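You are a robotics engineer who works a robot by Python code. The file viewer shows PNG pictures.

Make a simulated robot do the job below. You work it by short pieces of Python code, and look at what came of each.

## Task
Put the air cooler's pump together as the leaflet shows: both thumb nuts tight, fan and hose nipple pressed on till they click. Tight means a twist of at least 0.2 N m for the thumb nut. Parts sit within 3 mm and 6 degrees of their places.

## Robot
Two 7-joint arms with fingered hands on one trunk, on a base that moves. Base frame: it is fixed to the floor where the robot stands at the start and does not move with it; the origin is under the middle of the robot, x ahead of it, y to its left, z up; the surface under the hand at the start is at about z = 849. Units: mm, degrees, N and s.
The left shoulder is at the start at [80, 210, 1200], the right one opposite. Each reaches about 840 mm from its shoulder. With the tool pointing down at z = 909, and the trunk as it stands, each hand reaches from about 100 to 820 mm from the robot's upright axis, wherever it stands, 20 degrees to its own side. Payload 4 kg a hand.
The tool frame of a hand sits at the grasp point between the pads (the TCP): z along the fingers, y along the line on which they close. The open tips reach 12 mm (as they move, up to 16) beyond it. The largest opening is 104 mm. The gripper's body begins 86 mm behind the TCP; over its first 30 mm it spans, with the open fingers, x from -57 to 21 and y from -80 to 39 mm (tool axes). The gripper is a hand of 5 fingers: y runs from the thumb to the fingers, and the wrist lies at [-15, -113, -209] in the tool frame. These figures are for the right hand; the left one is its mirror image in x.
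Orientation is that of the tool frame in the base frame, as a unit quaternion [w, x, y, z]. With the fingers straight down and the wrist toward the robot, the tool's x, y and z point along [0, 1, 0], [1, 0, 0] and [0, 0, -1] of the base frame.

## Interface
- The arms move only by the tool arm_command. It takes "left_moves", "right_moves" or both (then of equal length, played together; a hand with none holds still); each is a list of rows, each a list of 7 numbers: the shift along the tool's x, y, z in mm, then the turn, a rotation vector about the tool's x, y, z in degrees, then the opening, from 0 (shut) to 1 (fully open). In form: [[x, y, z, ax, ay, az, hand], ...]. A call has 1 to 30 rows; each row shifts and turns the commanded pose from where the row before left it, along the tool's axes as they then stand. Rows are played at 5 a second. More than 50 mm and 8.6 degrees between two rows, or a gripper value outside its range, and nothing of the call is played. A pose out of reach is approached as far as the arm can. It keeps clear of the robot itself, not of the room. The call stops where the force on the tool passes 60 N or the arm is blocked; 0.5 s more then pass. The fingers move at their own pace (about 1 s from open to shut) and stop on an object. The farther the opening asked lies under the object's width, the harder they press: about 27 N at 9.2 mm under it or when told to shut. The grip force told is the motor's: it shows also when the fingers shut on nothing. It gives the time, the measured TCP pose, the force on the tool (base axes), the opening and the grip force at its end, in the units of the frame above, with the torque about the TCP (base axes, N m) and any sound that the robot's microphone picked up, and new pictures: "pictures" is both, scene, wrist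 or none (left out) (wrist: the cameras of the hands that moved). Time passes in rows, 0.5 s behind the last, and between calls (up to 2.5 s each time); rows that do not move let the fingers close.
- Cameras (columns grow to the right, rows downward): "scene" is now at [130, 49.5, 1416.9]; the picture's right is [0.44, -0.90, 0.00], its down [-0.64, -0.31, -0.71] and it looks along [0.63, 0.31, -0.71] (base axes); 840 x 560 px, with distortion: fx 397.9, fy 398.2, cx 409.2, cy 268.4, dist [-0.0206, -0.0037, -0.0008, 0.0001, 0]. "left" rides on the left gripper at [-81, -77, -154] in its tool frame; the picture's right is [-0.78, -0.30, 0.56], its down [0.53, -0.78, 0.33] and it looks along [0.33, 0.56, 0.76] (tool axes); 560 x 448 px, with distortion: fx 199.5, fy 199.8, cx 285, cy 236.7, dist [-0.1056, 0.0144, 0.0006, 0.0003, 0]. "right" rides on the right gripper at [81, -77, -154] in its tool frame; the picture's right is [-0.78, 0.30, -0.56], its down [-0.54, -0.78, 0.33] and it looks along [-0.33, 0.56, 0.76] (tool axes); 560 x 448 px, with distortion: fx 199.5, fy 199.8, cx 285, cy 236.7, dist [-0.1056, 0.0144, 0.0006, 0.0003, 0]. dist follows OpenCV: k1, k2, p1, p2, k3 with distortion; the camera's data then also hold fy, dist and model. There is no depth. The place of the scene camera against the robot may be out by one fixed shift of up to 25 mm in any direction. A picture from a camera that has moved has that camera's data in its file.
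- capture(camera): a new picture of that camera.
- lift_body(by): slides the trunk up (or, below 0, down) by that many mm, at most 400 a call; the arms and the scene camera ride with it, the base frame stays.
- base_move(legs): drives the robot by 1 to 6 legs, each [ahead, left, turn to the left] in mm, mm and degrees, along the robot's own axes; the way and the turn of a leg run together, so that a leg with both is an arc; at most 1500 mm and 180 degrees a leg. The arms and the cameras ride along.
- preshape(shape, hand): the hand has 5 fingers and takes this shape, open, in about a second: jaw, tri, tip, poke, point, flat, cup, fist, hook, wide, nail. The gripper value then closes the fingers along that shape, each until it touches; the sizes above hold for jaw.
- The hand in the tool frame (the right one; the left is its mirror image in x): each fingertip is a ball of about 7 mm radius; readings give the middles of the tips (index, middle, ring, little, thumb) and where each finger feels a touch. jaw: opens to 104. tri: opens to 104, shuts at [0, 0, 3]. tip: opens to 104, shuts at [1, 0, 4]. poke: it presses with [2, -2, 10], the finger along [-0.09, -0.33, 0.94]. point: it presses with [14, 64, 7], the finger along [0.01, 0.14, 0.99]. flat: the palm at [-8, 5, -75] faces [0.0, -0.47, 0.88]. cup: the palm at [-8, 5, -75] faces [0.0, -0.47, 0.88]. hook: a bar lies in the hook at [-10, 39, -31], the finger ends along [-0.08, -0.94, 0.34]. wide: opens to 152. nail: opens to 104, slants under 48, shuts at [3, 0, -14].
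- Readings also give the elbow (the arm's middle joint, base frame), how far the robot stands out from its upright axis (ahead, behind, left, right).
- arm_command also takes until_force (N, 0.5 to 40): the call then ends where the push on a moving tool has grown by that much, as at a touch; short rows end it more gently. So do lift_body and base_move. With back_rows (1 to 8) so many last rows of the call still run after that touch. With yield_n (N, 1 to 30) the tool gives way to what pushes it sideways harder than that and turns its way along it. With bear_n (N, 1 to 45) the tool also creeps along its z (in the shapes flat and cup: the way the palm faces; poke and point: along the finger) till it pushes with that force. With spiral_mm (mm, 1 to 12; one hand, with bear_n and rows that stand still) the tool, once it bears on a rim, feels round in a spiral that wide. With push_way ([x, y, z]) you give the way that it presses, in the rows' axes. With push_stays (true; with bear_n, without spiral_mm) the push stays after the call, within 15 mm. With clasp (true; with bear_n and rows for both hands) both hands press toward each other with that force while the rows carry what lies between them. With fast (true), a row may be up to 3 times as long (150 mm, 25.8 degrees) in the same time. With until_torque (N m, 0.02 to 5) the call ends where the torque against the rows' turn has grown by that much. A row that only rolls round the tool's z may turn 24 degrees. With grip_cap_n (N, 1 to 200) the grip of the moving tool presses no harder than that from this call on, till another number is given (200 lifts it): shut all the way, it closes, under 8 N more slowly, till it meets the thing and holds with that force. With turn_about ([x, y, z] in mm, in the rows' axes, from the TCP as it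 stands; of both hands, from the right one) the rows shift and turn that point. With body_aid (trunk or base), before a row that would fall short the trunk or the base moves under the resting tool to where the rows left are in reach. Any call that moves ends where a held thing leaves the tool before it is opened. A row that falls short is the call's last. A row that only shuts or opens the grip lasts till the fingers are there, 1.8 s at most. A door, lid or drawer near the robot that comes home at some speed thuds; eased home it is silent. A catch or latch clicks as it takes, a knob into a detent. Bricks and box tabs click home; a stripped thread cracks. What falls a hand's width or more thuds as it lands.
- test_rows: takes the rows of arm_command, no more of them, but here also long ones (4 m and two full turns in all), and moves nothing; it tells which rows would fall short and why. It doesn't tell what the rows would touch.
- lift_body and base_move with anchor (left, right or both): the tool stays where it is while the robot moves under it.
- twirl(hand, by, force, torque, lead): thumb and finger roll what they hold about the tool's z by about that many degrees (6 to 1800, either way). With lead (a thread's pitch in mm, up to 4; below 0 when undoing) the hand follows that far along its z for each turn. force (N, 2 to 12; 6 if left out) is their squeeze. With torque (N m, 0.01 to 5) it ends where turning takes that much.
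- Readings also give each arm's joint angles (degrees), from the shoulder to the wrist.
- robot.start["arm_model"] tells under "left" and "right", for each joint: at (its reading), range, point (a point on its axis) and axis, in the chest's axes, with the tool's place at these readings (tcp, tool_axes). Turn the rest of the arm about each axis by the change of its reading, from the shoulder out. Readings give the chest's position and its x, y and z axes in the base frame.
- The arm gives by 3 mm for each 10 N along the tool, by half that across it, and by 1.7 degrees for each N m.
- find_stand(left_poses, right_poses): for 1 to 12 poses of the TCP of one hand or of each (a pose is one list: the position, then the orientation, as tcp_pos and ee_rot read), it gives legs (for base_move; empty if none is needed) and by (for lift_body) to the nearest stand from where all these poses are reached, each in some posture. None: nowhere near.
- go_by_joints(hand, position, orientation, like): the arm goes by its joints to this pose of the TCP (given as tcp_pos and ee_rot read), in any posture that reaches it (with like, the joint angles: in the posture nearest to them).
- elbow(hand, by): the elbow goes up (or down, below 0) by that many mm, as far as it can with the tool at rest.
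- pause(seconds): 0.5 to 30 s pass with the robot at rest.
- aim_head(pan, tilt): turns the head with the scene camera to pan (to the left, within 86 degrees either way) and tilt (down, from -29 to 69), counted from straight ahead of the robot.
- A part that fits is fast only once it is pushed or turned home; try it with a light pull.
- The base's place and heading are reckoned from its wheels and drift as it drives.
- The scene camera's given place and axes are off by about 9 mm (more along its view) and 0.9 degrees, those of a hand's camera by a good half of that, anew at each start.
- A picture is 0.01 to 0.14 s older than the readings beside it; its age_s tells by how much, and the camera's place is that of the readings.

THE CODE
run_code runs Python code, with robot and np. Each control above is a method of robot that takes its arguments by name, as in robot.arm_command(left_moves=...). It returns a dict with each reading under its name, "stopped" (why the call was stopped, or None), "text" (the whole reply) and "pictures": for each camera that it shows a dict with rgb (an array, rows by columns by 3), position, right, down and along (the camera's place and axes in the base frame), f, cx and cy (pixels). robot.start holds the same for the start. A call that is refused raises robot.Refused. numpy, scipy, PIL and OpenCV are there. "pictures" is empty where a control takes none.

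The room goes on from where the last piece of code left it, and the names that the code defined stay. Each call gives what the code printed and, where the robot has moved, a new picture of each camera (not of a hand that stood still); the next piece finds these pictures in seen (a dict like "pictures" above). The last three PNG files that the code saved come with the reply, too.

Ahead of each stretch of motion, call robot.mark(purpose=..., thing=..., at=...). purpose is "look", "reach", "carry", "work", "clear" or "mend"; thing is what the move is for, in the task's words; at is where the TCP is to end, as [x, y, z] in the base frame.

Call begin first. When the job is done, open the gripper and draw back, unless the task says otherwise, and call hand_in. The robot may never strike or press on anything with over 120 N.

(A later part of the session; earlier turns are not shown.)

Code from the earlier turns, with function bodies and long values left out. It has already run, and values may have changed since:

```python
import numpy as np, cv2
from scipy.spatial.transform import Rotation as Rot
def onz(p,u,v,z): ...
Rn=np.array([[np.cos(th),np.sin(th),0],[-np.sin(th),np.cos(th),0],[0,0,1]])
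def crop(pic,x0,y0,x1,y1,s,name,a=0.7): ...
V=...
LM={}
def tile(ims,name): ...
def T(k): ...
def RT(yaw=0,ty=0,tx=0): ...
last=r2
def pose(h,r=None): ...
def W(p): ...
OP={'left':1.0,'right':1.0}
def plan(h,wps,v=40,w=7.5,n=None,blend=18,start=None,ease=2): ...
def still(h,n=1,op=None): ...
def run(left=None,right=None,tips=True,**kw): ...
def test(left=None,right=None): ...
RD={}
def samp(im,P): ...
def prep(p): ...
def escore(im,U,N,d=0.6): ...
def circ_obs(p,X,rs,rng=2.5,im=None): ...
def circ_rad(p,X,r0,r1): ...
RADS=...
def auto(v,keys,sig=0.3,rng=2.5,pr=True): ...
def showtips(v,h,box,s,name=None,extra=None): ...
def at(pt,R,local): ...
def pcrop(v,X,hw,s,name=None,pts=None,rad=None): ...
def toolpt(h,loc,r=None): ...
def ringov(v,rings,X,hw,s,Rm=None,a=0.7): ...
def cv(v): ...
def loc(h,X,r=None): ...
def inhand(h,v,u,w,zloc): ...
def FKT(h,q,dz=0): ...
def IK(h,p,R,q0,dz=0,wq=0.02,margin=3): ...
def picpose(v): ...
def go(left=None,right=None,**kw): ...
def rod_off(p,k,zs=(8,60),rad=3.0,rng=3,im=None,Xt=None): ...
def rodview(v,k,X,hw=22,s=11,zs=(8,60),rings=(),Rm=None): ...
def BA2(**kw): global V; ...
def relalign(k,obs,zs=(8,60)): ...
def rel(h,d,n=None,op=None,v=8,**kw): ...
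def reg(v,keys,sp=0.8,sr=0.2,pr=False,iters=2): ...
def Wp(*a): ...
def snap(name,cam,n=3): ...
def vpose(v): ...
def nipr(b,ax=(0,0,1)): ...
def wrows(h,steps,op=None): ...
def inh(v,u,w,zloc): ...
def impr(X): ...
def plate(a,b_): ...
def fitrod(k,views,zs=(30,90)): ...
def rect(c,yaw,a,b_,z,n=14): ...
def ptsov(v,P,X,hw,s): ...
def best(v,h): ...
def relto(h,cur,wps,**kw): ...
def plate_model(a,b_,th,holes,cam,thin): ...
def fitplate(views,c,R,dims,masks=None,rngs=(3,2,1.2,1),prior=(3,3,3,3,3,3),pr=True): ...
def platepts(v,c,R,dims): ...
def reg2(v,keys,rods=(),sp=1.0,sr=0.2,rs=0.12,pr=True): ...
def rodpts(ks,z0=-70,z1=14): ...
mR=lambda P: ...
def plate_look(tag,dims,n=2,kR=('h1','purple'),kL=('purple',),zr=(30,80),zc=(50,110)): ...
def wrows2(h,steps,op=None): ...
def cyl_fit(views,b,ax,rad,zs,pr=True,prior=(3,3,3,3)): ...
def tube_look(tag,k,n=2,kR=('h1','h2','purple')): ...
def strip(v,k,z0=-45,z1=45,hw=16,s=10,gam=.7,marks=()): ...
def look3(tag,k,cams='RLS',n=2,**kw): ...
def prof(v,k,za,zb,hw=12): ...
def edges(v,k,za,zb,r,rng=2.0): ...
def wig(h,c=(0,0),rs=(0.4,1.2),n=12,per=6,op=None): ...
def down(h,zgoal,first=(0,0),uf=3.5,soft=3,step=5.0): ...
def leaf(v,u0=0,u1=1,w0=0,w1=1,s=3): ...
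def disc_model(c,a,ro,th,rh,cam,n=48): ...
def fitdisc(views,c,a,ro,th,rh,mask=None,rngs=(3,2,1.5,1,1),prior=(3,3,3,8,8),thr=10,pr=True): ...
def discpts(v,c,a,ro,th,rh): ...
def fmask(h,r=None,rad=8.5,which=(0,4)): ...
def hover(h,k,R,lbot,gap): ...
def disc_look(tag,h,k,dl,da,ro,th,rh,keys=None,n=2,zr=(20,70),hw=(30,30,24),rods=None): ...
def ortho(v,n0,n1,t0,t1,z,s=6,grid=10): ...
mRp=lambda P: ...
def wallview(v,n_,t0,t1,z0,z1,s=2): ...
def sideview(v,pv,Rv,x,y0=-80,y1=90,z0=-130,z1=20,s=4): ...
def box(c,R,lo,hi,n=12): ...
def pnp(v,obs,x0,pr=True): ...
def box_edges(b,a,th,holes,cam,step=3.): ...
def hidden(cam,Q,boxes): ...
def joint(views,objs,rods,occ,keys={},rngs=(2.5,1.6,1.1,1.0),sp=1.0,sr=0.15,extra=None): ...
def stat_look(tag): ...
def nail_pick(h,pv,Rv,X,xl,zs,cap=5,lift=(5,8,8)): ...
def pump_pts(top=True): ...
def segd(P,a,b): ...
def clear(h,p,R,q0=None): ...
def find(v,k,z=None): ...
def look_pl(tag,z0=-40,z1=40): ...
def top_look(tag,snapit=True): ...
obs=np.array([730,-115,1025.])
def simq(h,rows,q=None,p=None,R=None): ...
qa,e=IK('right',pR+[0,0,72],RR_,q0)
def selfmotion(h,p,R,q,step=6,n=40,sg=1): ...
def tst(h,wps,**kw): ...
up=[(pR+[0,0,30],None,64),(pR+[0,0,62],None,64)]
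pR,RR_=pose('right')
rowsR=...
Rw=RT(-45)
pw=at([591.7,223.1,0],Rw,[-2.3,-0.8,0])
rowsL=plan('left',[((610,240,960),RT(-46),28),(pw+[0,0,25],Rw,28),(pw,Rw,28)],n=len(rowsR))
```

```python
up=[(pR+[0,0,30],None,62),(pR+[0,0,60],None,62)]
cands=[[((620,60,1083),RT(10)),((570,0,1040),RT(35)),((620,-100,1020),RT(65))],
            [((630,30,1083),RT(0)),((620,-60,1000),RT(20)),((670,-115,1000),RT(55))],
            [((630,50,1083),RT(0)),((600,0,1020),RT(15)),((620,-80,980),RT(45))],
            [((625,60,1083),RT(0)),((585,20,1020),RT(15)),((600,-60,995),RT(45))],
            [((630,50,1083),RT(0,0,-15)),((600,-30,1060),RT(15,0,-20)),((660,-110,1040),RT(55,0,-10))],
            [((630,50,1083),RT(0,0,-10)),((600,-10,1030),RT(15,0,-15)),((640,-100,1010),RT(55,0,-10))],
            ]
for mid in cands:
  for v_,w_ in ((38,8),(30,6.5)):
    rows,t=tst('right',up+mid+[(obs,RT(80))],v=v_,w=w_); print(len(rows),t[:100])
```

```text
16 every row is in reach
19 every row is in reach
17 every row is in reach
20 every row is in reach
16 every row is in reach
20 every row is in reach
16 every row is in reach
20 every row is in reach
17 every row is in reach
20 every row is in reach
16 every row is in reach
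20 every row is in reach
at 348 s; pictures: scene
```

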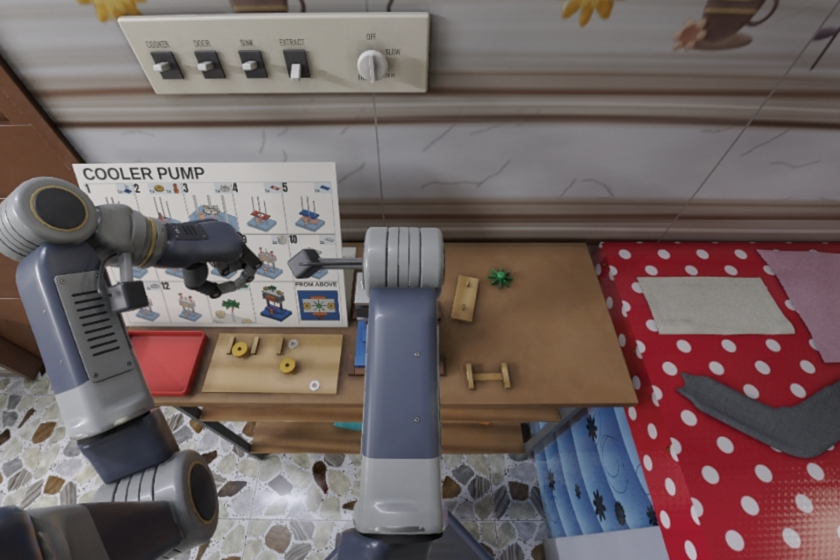

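```python
up=[(pR+[0,0,30],None,62),(pR+[0,0,64],None,62)]
rowsR=plan('right',up+[((620,60,1085),RT(10)),((570,0,1040),RT(35)),((620,-100,1020),RT(65)),(obs,RT(80))],v=33,w=7)
rowsL=plan('left',[((610,240,960),RT(-46),28),(pw+[0,0,25],Rw,28),(pw,Rw,28)],n=len(rowsR))
robot.mark(purpose='reach',thing='steel washer',at=W(pw))
go(rowsL,rowsR)
snap('L111','left');snap('R111','right');snap('S111','scene',2)
tile([crop(V['L111'][0],160,120,440,380,3,None),crop(V['R111'][0],0,60,400,400,2.3,None)],'a.png')
```

```text
t=353.9 stopped=None
left T [595.88 222.74 873.8 ] yaw,ty,tx [-45.2    0.03  -0.16] F [ 0.01  0.32 -0.1 ] M [ 0.01 -0.01  0.02] open 28.0 grip 0.1 nail
  tips [[-1.8, 21.1, -14.4], [8.7, -3.7, -47.0], [24.9, -6.3, -54.2], [36.2, -8.1, -62.0], [-2.1, -22.4, -14.6]] q [14.9, -9.3, -3.2, 100.7, 31.7, -72.1, -62.0] elb [ 230.9   252.86 1056.  ]
right T [ 729.3  -114.95 1024.3 ] yaw,ty,tx [80.22 -0.25 -0.21] F [-0.08  0.35 -0.9 ] M [0.03 0.01 0.  ] open 63.2 grip 0.0 tri
  tips [[8.4, 38.2, 3.4], [-7.3, 38.1, 3.5], [-24.8, -7.0, -55.6], [-37.2, -7.9, -61.9], [0.6, -39.3, 3.1]] q [42.2, 47.6, -54.0, 76.9, 72.1, -89.3, -62.9] elb [ 447.97 -304.72 1136.6 ]
  >> left joints allow a turn about the tool's z of: [190.0, -130.0]
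  >> right joints allow a turn about the tool's z of: [140.0, -120.0]
at 354 s; pictures: scene, right, left, a.png
```

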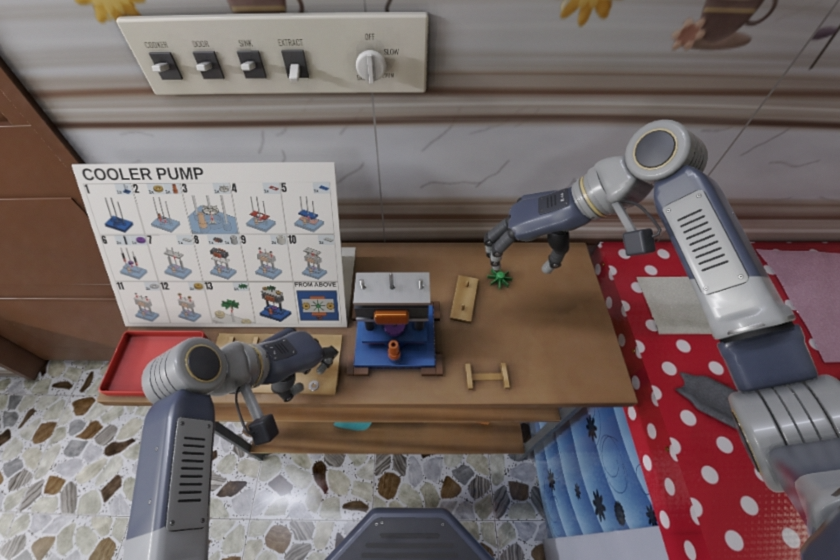

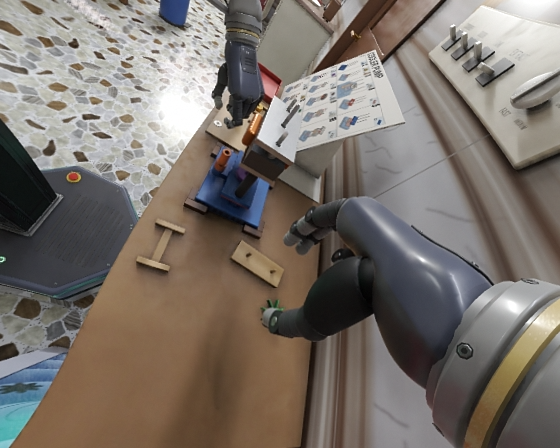

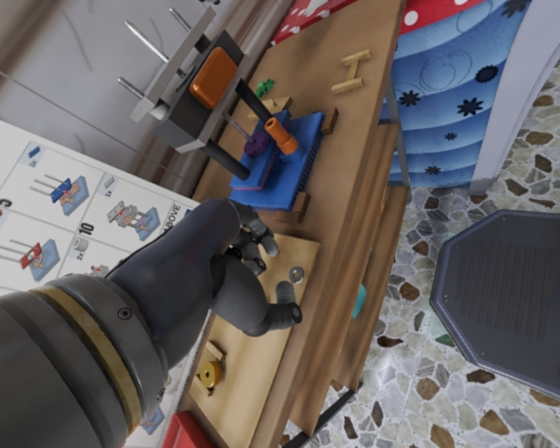

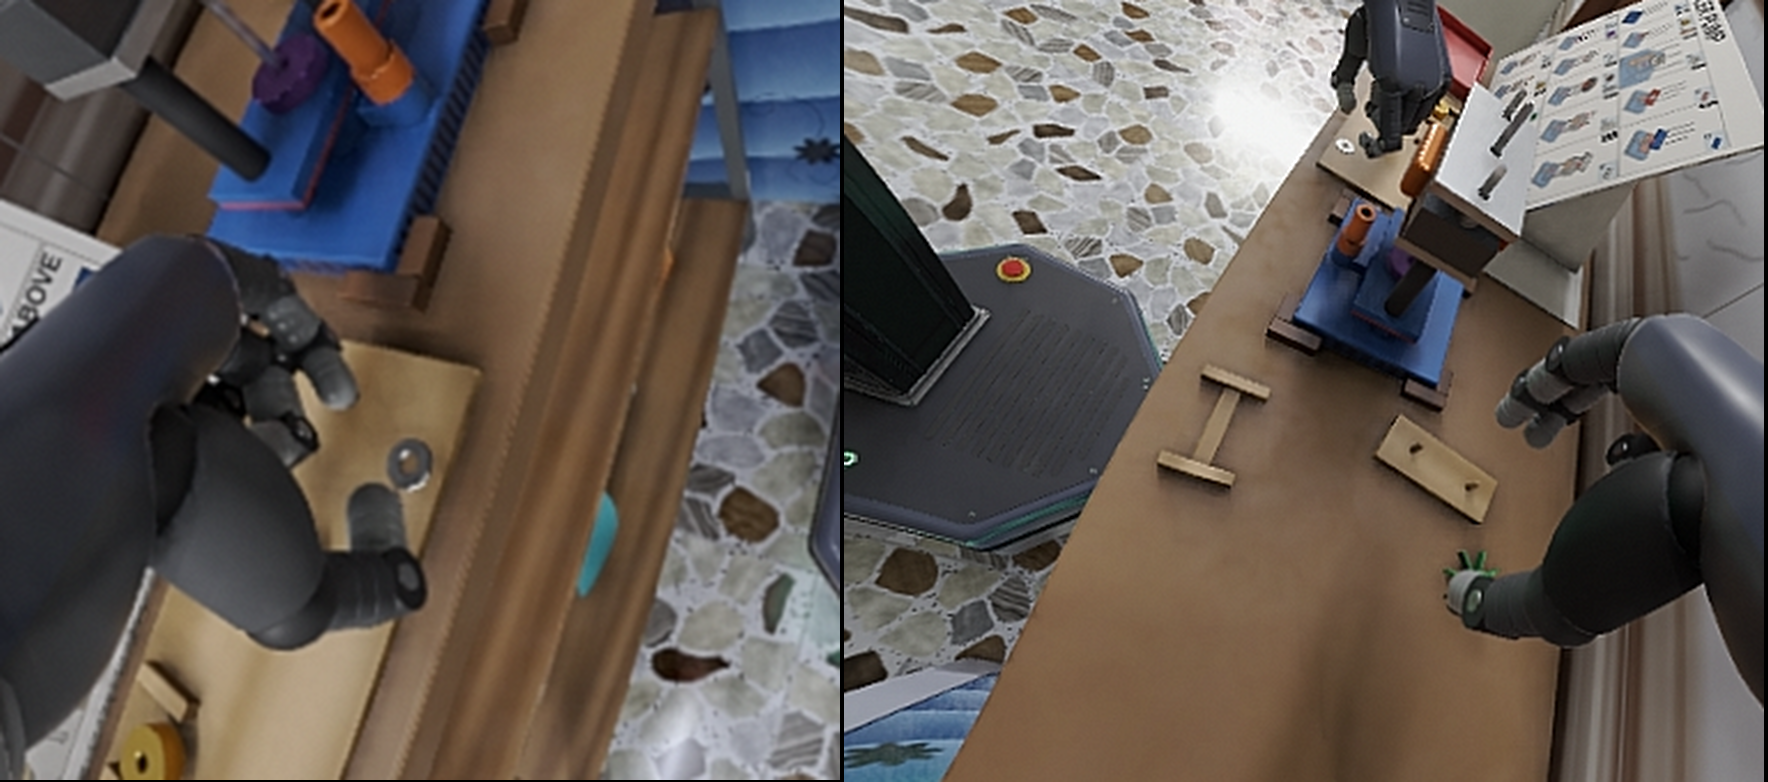

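```python
def wloc(v,k='w2',z=None):
    p=cv(v); u_,off,sc=circ_obs(p,LM[k],RADS[k],5); pv,Rv=vpose(v); X=Rn@onz(p,*u_,LM[k][2]); print('px',u_,'off',off,'score %.1f'%sc,'X',X,'tool',Rv.T@(X-pv),'pv',pv); return u_,X
u_,X=wloc('L111')
print(RADS['w2'])
find('S111','w2'); find('R111','w2')
tile([ringov('L111',[(Rn.T@X,9),(Rn.T@X,3.7)],Rn.T@X,30,10),strip('R111','rodR',s=12),strip('R111','rodL',s=12),strip('S111','rodR',s=12)],'a.png')
print(T('rodR'),T('rodL'),T('rodC'))
```

```text
px [295.35 273.11] off [-1.73 -2.15] score 11.4 X [594.5  221.64 860.2 ] tool [-2.79  0.66 14.76] pv [596.01 224.07 874.96]
[3.7, 9]
w2 at [592.06 224.19 860.2 ] px off [-0.61 -0.21] score 11.7
w2 at [591.85 219.9  860.2 ] px off [-0.45  0.82] score 26.1
crop 265 243 10
R111 right of picture = (n,t) [ 0.98 -0.22]
R111 right of picture = (n,t) [ 0.99 -0.16]
S111 right of picture = (n,t) [-0.04 -1.  ]
[ 684.9    44.1  1043.44] [ 683.85  130.2  1043.38] [ 684.3    87.15 1059.04]
at 354 s; pictures: a.png
```

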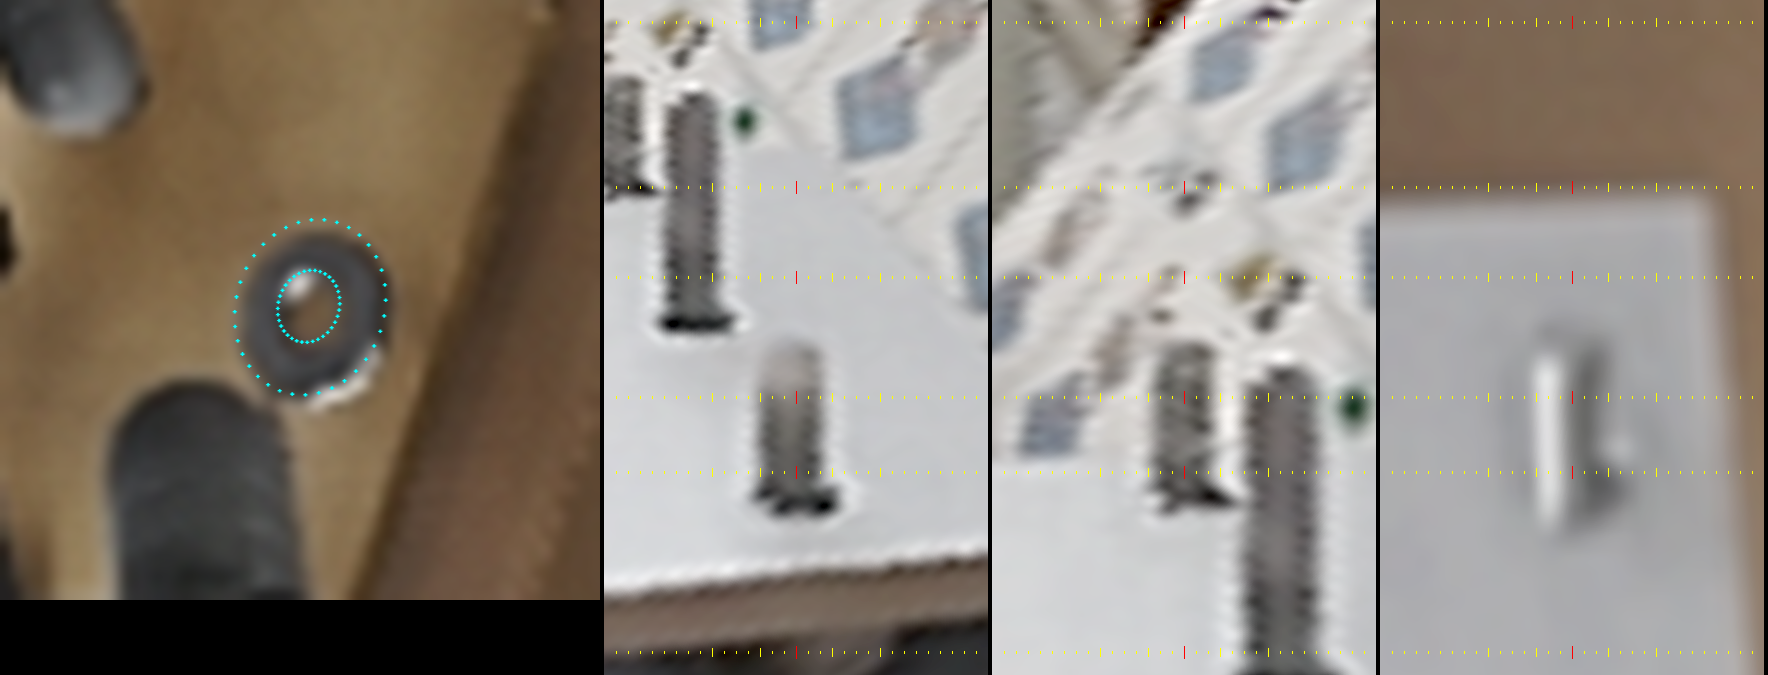

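```python
p,R=pose('left'); d=R@np.array([-0.6,0.9,0]); dz=p[2]-851
robot.mark(purpose='reach',thing='steel washer',at=W(p+d-[0,0,dz+2]))
go(left=wrows('left',[(d[0]*.7,d[1]*.7,-dz*.3),(d[0]*.3,d[1]*.3,-dz*.4),(0,0,-dz*.3)]),tips=False)
run(left=still('left',5),bear_n=3.5,push_stays=True)
snap('L112','left'); u_,X=wloc('L112'); print(inh('L112',*u_,-9.3))
Xh=vpose('L112')[0]+vpose('L112')[1]@np.array([-2.3,-0.8,-10.5])
tile([ringov('L112',[(Rn.T@Xh,9),(Rn.T@Xh,3.7)],Rn.T@Xh,35,11),ringov('L112',[],Rn.T@Xh,35,11)],'a.png')
```

```text
t=354.8 stopped=None
left T [596.09 223.31 851.6 ] yaw,ty,tx [-45.2   -0.16  -0.03] F [ 0.55 -0.53  0.6 ] M [0.02 0.03 0.01] open 28.0 grip 0.1 nail
  >> left joints allow a turn about the tool's z of: [190.0, -150.0]
t=356.3 stopped=None
left T [594.34 223.21 848.  ] yaw,ty,tx [-45.2   -0.03  -0.25] F [-1.   -1.55  5.  ] M [-0.07 -0.04  0.04] open 26.8 grip 0.2 nail
  tips [[-2.4, 19.8, -14.2], [8.7, -3.7, -47.0], [24.9, -6.3, -54.2], [36.2, -8.1, -62.0], [-2.1, -22.4, -14.6]] q [14.7, -9.4, -3.1, 95.9, 32.8, -67.8, -64.8] elb [ 228.26  255.23 1055.3 ]
  >> left_mean force: [0.18, 0.06, 2.69]
  >> left_still pressing with: 3.5
  >> left_touch: [[-5.9, 17.1, -7.7], -, -, -, [-1.4, -21.1, -7.3]]
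  >> right_mean force: [0.12, 0.11, 0.14]
  >> left joints allow a turn about the tool's z of: [190.0, -150.0]
px [281.33 269.56] off [-0.21 -2.75] score 9.0 X [592.97 220.84 860.2 ] tool [ -3.18  -1.46 -11.9 ] pv [596.29 221.99 848.31]
[-1.77 -0.09 -9.3 ]
crop 246 234 11
crop 246 234 11
at 356 s; pictures: scene, left, a.png
```

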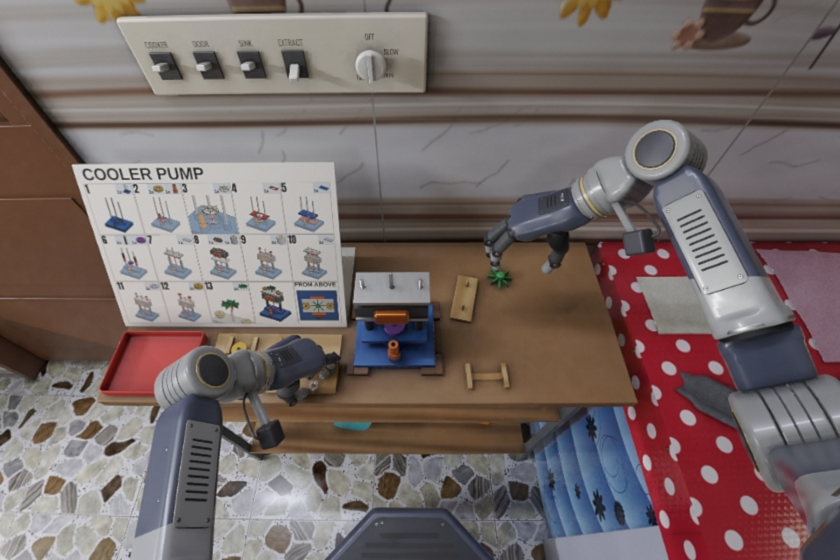

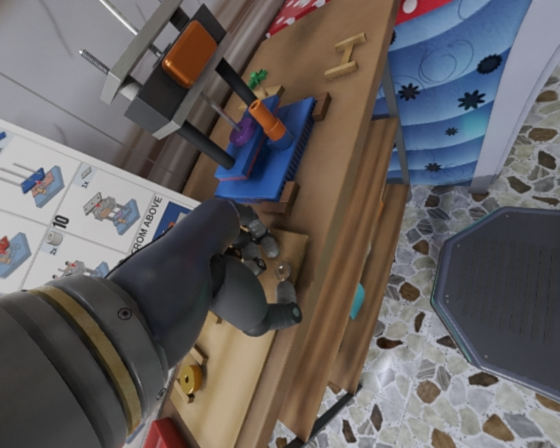

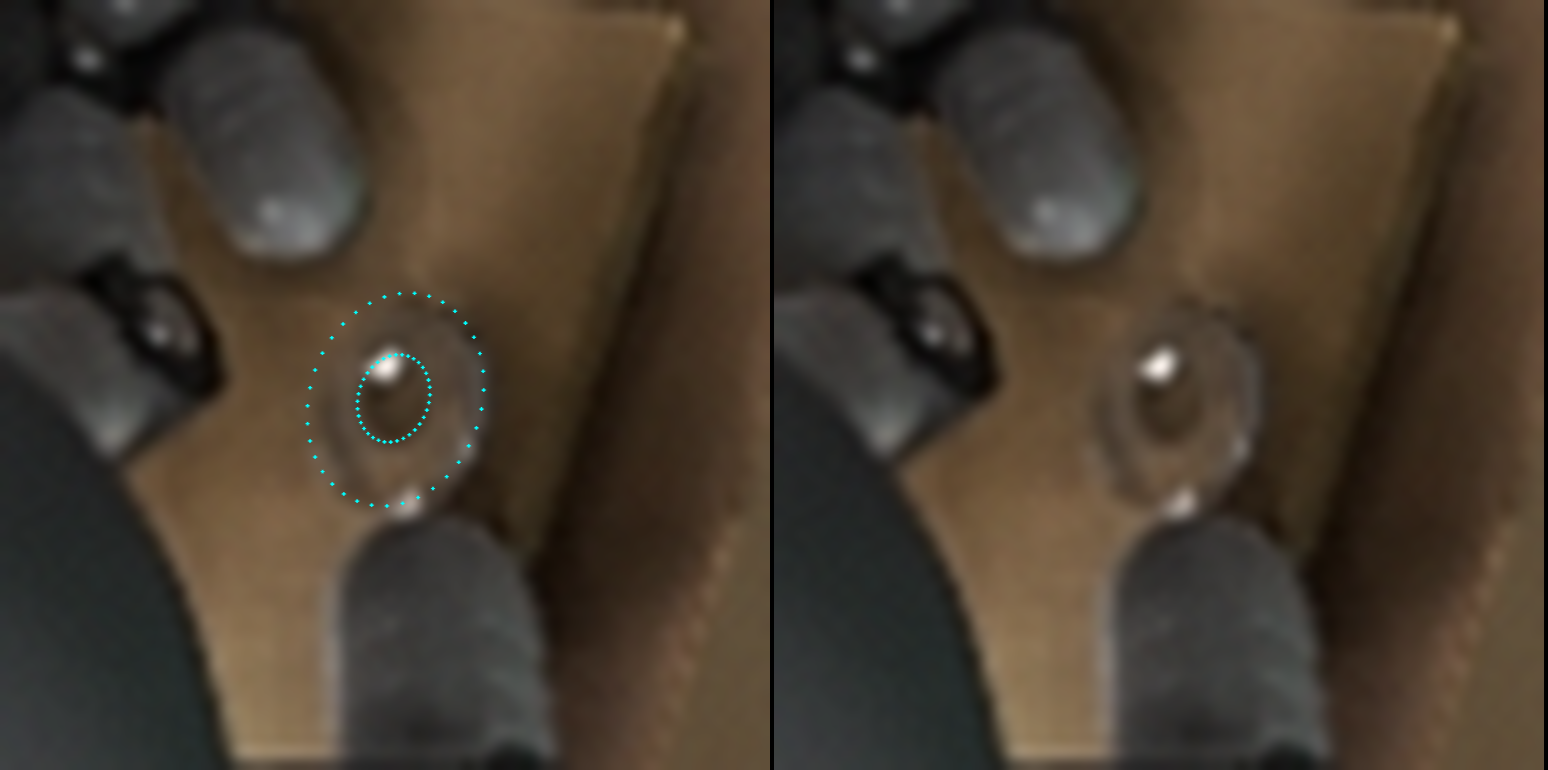

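```python
print(inh('L112',281.9,269.9,-9.8))
hv=at(T('rodR'),Rw,[-3,-1.3,0])+[0,-2.5,0]; hv[2]=1041.5
p,R=pose('left'); st=p+[0,0,21]; OP['left']=0
rows=wrows('left',[(0,0,5),(0,0,8),(0,0,8)],0)+plan('left',[((596,220,930),Rw,0),((602,212,1010),Rw,0),((625,160,1072),Rw,0),((680,52,1076),Rw,0),(hv+[0,0,12],Rw,0),(hv,Rw,0)],start=(st,R),v=42)
test(left=rows)
robot.mark(purpose='reach',thing='steel washer',at=W(p))
run(left=still('left',1,0),bear_n=3.5,grip_cap_n=5)
robot.mark(purpose='carry',thing='steel washer',at=W(hv))
p2,R=pose('left')
rows=wrows('left',[(0,0,5),(0,0,8),(0,0,8)],0)+plan('left',[((596,220,930),Rw,0),((602,212,1010),Rw,0),((625,160,1072),Rw,0),((680,52,1076),Rw,0),(hv+[0,0,12],Rw,0),(hv,Rw,0)],start=(p2+[0,0,21],R),v=42)
if last['left_opening']>5:
    run(left=rows)
    look3('113','rodR',cams='LRS',n=1,z0=-25,z1=35,hw=18,s=14)
    tile([ringov('L113',[],LM['rodR'],35,10),ringov('R113',[],LM['rodR'],35,10)],'b.png')
```

```text
[-2.49 -0.96 -9.8 ]
15 rows: every row is in reach
left fingertips at the last pose, as now bent (base frame): [[649.0, 270.0, 1054.0], [631.0, 290.0, 1087.0], [635.0, 306.0, 1095.0], [639.0, 316.0, 1102.0], [610.0, 287.0, 1055.0]]
t=357.0 stopped=None
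left T [595.75 221.83 847.7 ] yaw,ty,tx [-45.2   -0.03  -0.25] F [ 0.29 -0.64  3.1 ] M [0.01 0.01 0.04] open 16.0 grip 0.1 nail
  tips [[-3.4, 13.0, -14.0], [8.7, -3.7, -47.0], [24.9, -6.3, -54.2], [36.2, -8.1, -62.0], [-2.0, -16.2, -15.2]] q [14.7, -9.4, -3.1, 96.0, 32.8, -67.8, -64.7] elb [ 228.1   254.23 1055.9 ]
  >> left_touch: [[-6.8, 9.0, -6.5], -, -, -, [-2.0, -16.5, -7.2]]
  >> left joints allow a turn about the tool's z of: [190.0, -150.0]
t=360.4 stopped=None
left T [ 686.58   40.68 1040.8 ] yaw,ty,tx [-44.79  -0.13   0.22] F [-0.29 -0.21  0.  ] M [-0.04 -0.    0.  ] open 10.1 grip 5.0 nail
  tips [[-3.8, 12.4, -13.0], [9.1, -3.0, -57.0], [25.1, -4.5, -64.1], [37.4, -5.5, -69.3], [-2.4, -14.8, -14.1]] q [-9.6, 25.9, -17.9, 98.8, 17.6, -87.4, -11.7] elb [ 411.01  259.34 1066.7 ]
  >> left_touch: [[-1.9, 7.1, -7.3], -, -, -, [-2.9, -9.8, -7.7]]
  >> left joints allow a turn about the tool's z of: [170.0, -200.0]
L113 right of picture = (n,t) [ 0.06 -1.  ]
R113 right of picture = (n,t) [ 0.97 -0.23]
S113 right of picture = (n,t) [-0.03 -1.  ]
crop 249 240 10
crop 252 98 10
at 360 s; pictures: scene, left, a.png, b.png
```

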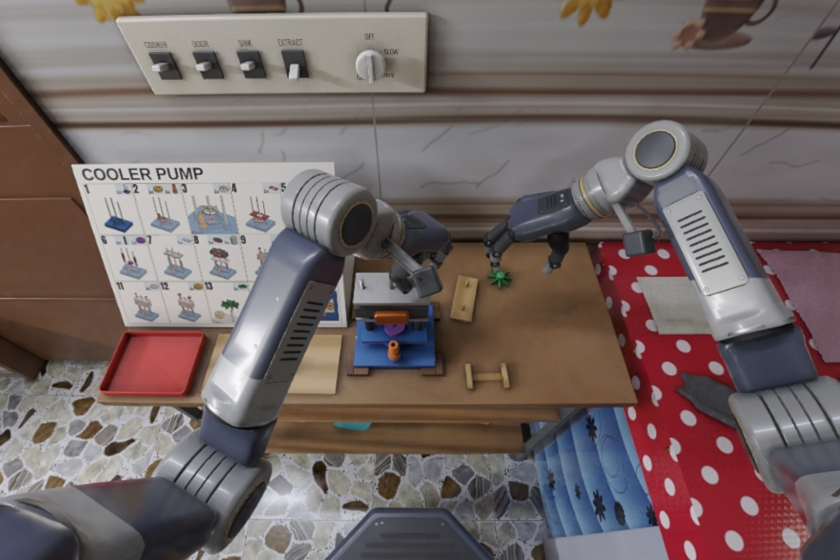

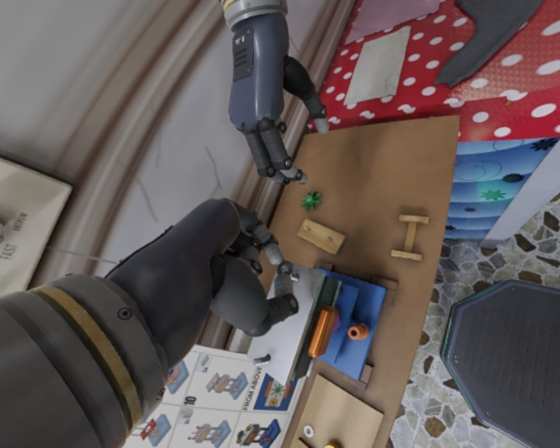

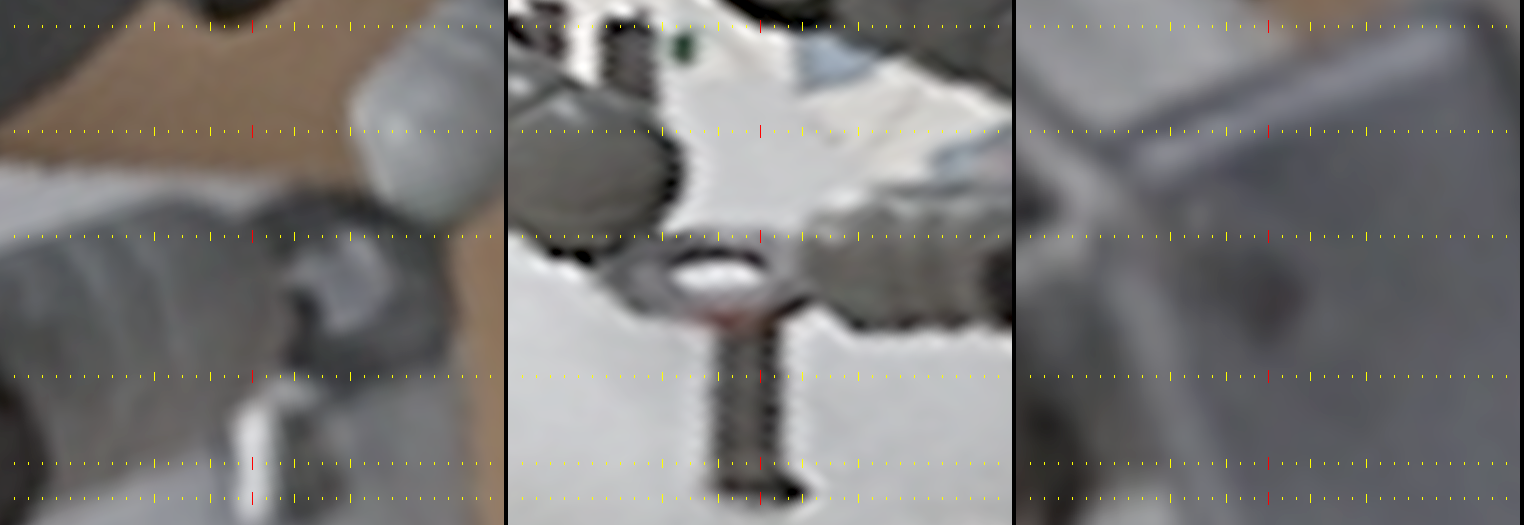

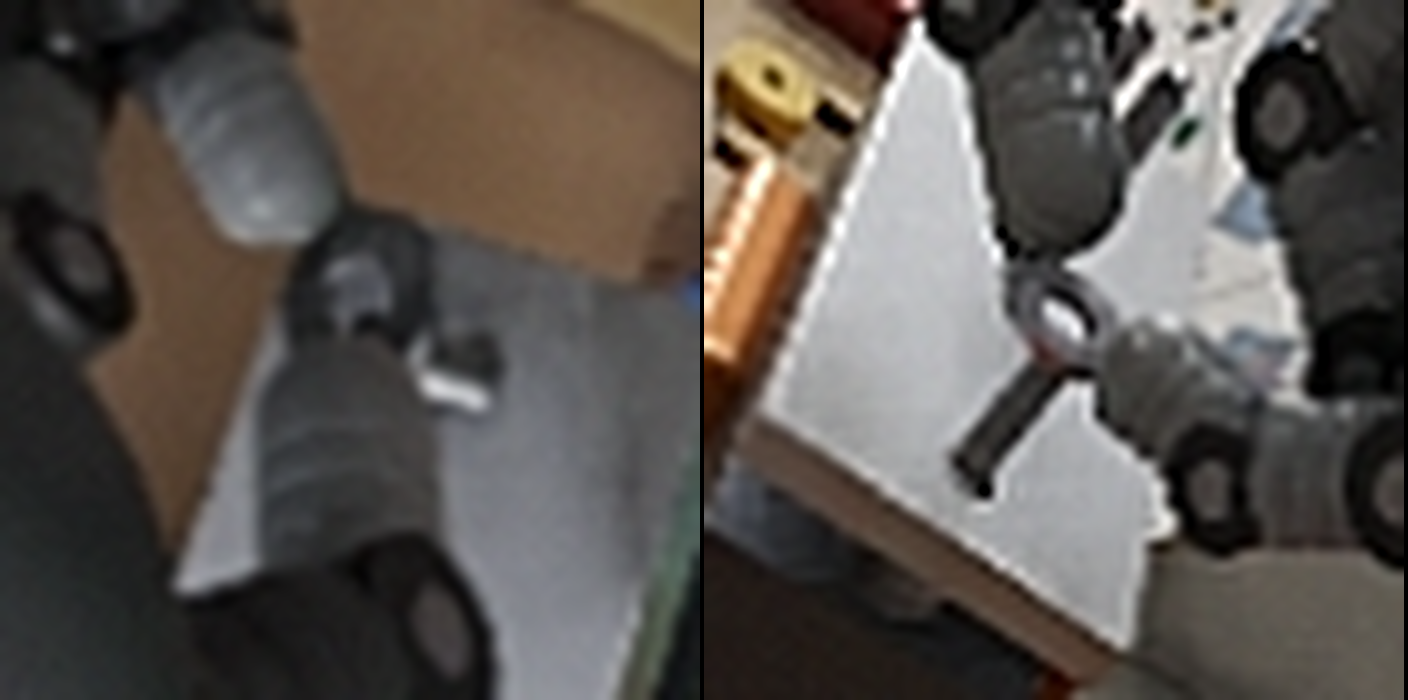

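```python
go(left=wrows('left',[(3.15,4.3,-1.5)]))
look3('114','rodR',cams='LR',n=1,z0=-25,z1=35,hw=18,s=14)
tile([ringov('L114',[],LM['rodR'],35,10),ringov('R114',[],LM['rodR'],35,10)],'b.png')
```

```text
t=361.1 stopped=None
left T [ 691.41   45.6  1039.4 ] yaw,ty,tx [-44.79  -0.13   0.22] F [-1.03  0.38  0.3 ] M [ 0.03  0.02 -0.03] open 10.1 grip 4.2 nail
  tips [[-3.8, 12.4, -13.0], [9.1, -3.0, -57.0], [25.1, -4.5, -64.1], [37.4, -5.5, -69.3], [-2.4, -14.8, -14.1]] q [-8.9, 25.9, -17.5, 98.3, 18.1, -87.0, -12.8] elb [ 410.64  256.92 1072.9 ]
  >> left_touch: [[-1.7, 6.9, -6.8], -, -, -, [-3.4, -9.8, -6.9]]
  >> left joints allow a turn about the tool's z of: [170.0, -200.0]
L114 right of picture = (n,t) [ 0.01 -1.  ]
R114 right of picture = (n,t) [ 0.97 -0.23]
crop 254 235 10
crop 252 98 10
at 361 s; pictures: scene, left, a.png, b.png
```

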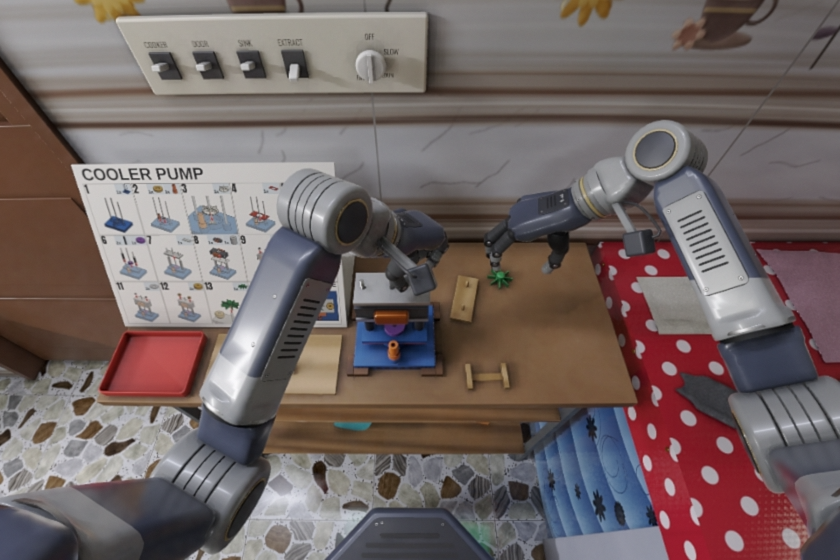

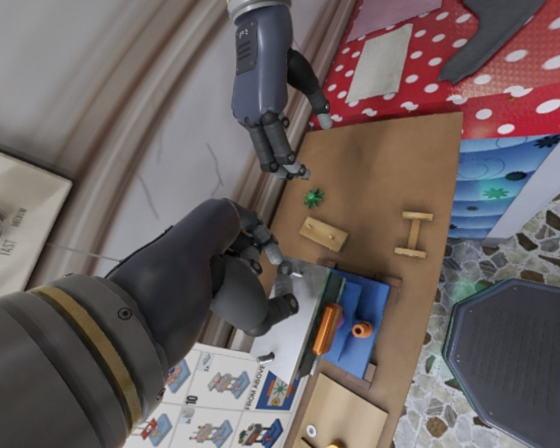

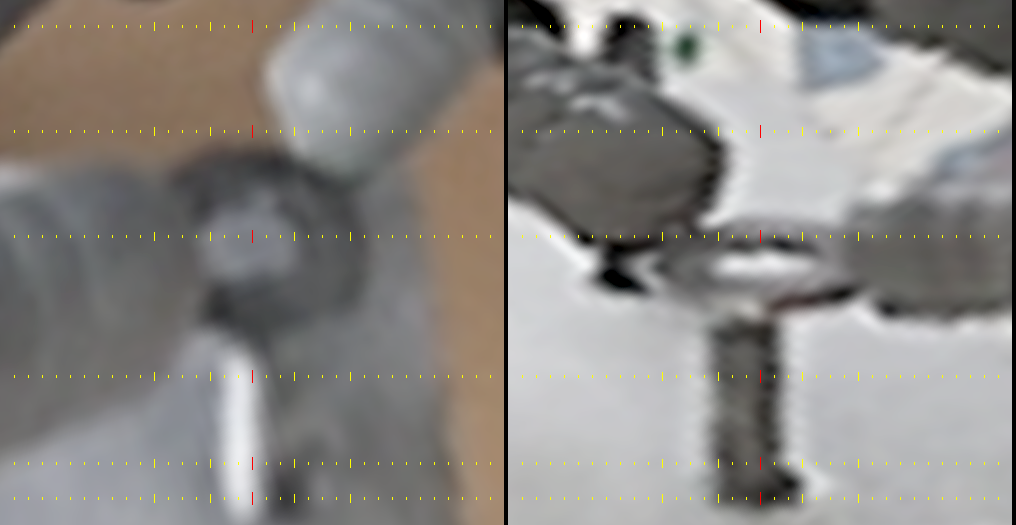

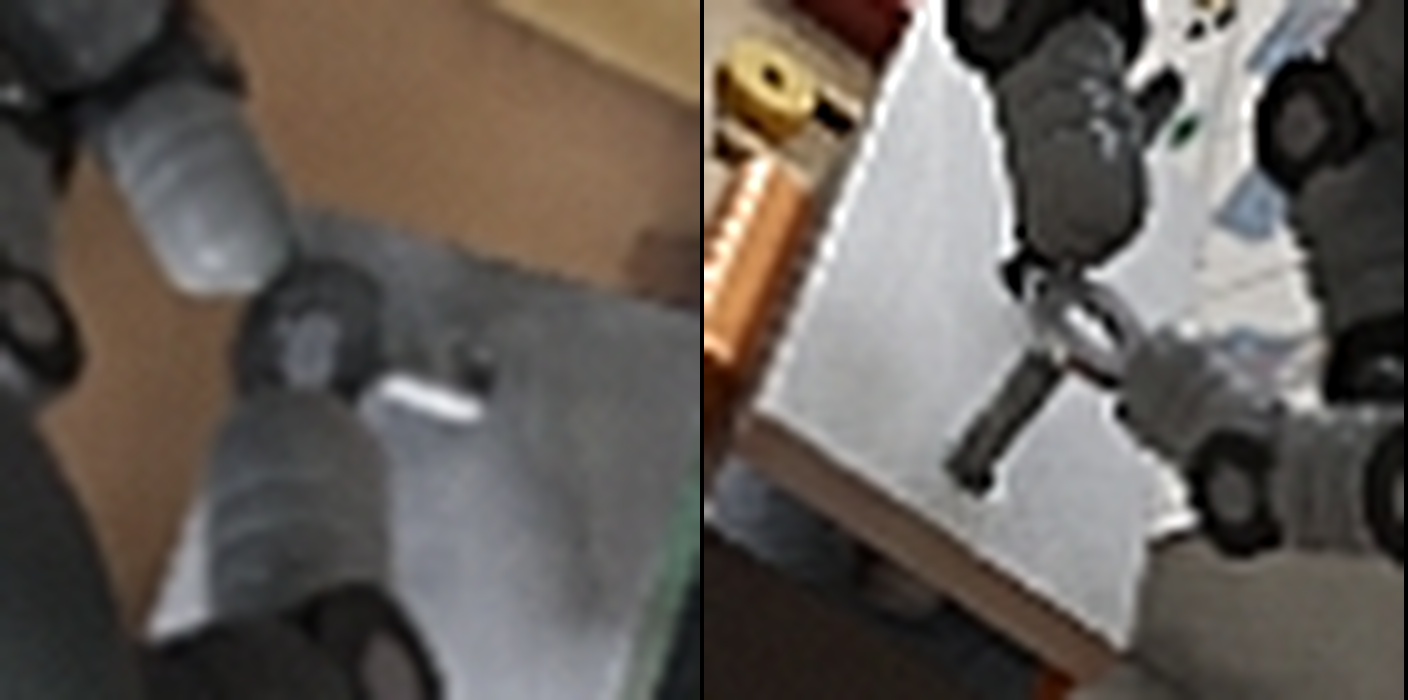

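```python
down('left',1023,first=(-1.7,-1.0),uf=1.8,step=4)
look3('115','rodR',cams='LR',n=1,z0=-25,z1=35,hw=18,s=14)
tile([ringov('L115',[],LM['rodR'],35,10),ringov('R115',[],LM['rodR'],35,10)],'b.png')
```

```text
t=362.8 stopped=stopped in row 6 (left hand): the force on the tool changed by as much as was asked; the commanded pose now lies on the row's line, as far along as the tool got
left T [ 689.24   46.09 1027.5 ] yaw,ty,tx [-44.79  -0.07   0.32] F [-0.41 -1.66 -0.2 ] M [ 0.02 -0.02 -0.01] open 10.2 grip 5.0 nail
  >> left_touch: [[-1.6, 6.7, -6.9], -, -, -, [-2.7, -9.8, -5.8]]
  >> left joints allow a turn about the tool's z of: [170.0, -200.0]
  >> stopped in row 6 (left hand): the force on the tool changed by as much as was asked; the commanded pose now lies on the row's line, as far along as the tool got
L115 right of picture = (n,t) [ 0.02 -1.  ]
R115 right of picture = (n,t) [ 0.98 -0.22]
crop 246 234 10
crop 253 96 10
at 363 s; pictures: scene, left, a.png, b.png
```

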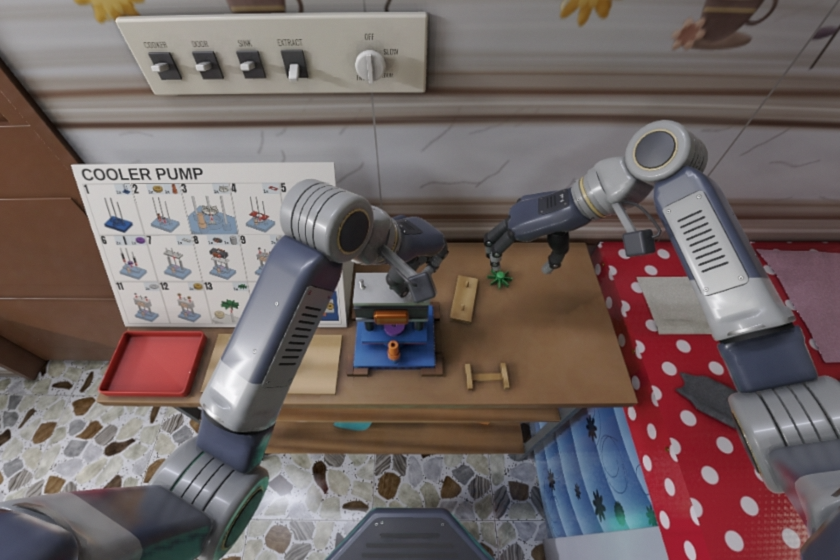

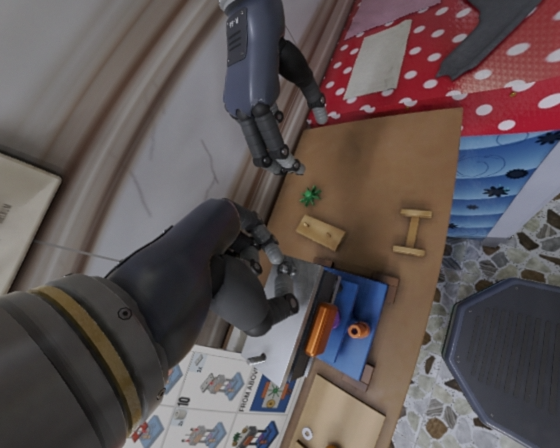

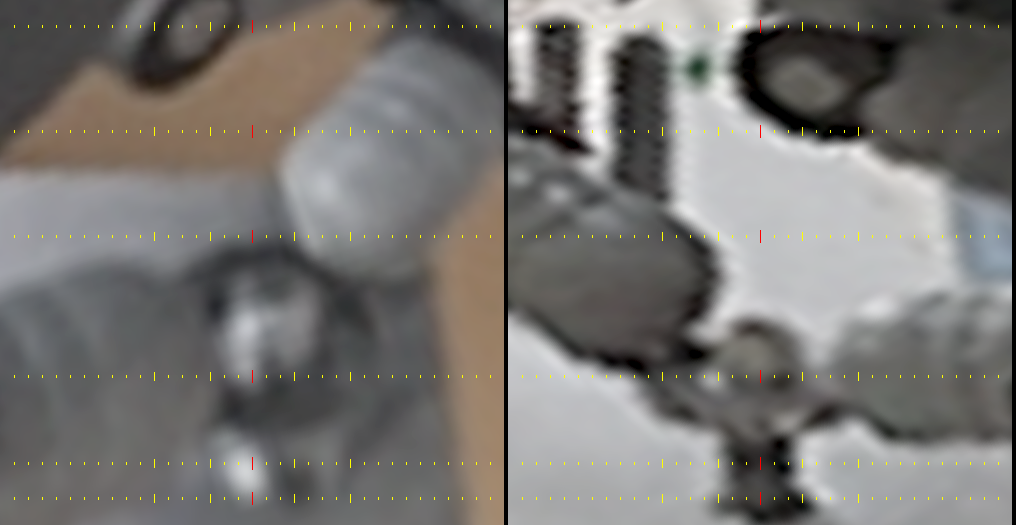

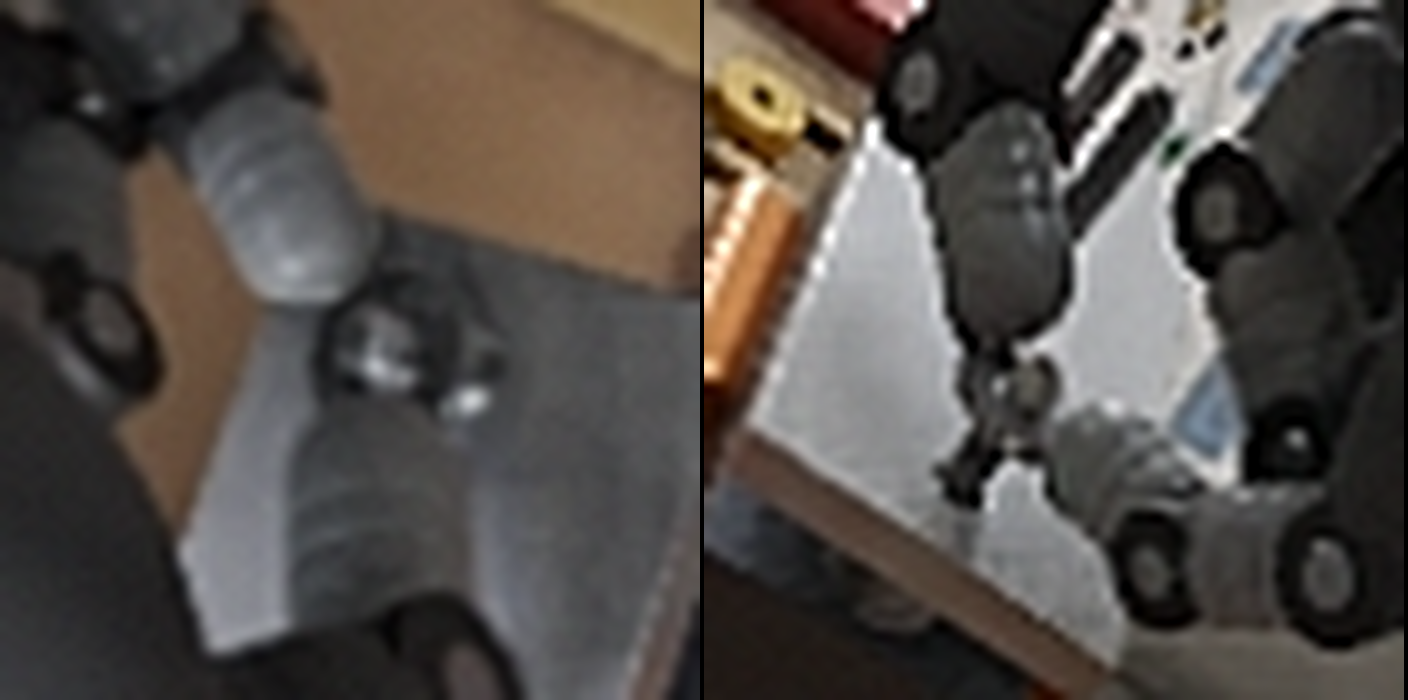

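```python
go(left=wrows('left',[(-0.4,-0.9,-2),(0,0,-2.5)])+still('left',2,24),tips=True)
snap('R116','right',2);snap('L116','left',2)
LM['w1']=Rn.T@np.array([667.6,273.3,860.2])
tile([ringov('L116',[],LM['rodR'],35,9),ringov('R116',[],LM['rodR'],35,9)],'b.png')
for v in ['R110','L110','S110']:
    reg(v,['w2','nut2','nut1']); find(v,'w1')
tile([ortho(v,600,720,230,330,z,s=5) for v,z in (('R110',860),('R110',865.5),('S110',865.5))],'a.png')
```

```text
t=364.6 stopped=None
left T [ 690.04   46.22 1024.8 ] yaw,ty,tx [-44.79  -0.13   0.22] F [ 0.3  -0.33 -0.1 ] M [ 0.03  0.01 -0.01] open 23.9 grip 0.1 nail
  tips [[-1.8, 19.8, -13.5], [8.6, -4.4, -48.9], [25.2, -7.4, -55.9], [35.5, -7.8, -61.0], [-1.7, -20.6, -15.3]] q [-8.8, 23.8, -17.7, 97.5, 17.6, -84.3, -13.7] elb [ 398.66  261.7  1067.4 ]
  >> left_mean force: [0.16, 0.0, -0.06]
  >> right_mean force: [-0.23, -0.05, 0.33]
  >> left joints allow a turn about the tool's z of: [170.0, -200.0]
crop 242 233 9
crop 253 96 9
R110 reg [-0.46  0.    0.47  0.1   0.3   0.38] med 0.23 []
w1 at [667.83 273.24 860.2 ] px off [ 0.17 -0.11] score 31.1
L110 reg [-0.64  0.38  0.18  0.07  0.27  0.46] med 0.25 []
w1 at [667.33 273.23 860.2 ] px off [ 0.16 -0.01] score 11.9
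S110 reg [ 0.01 -0.1   0.06 -0.07 -0.03  0.19] med 0.25 []
w1 at [667.75 273.52 860.2 ] px off [-0.11 -0.08] score 14.7
at 365 s; pictures: scene, left, b.png, a.png
```

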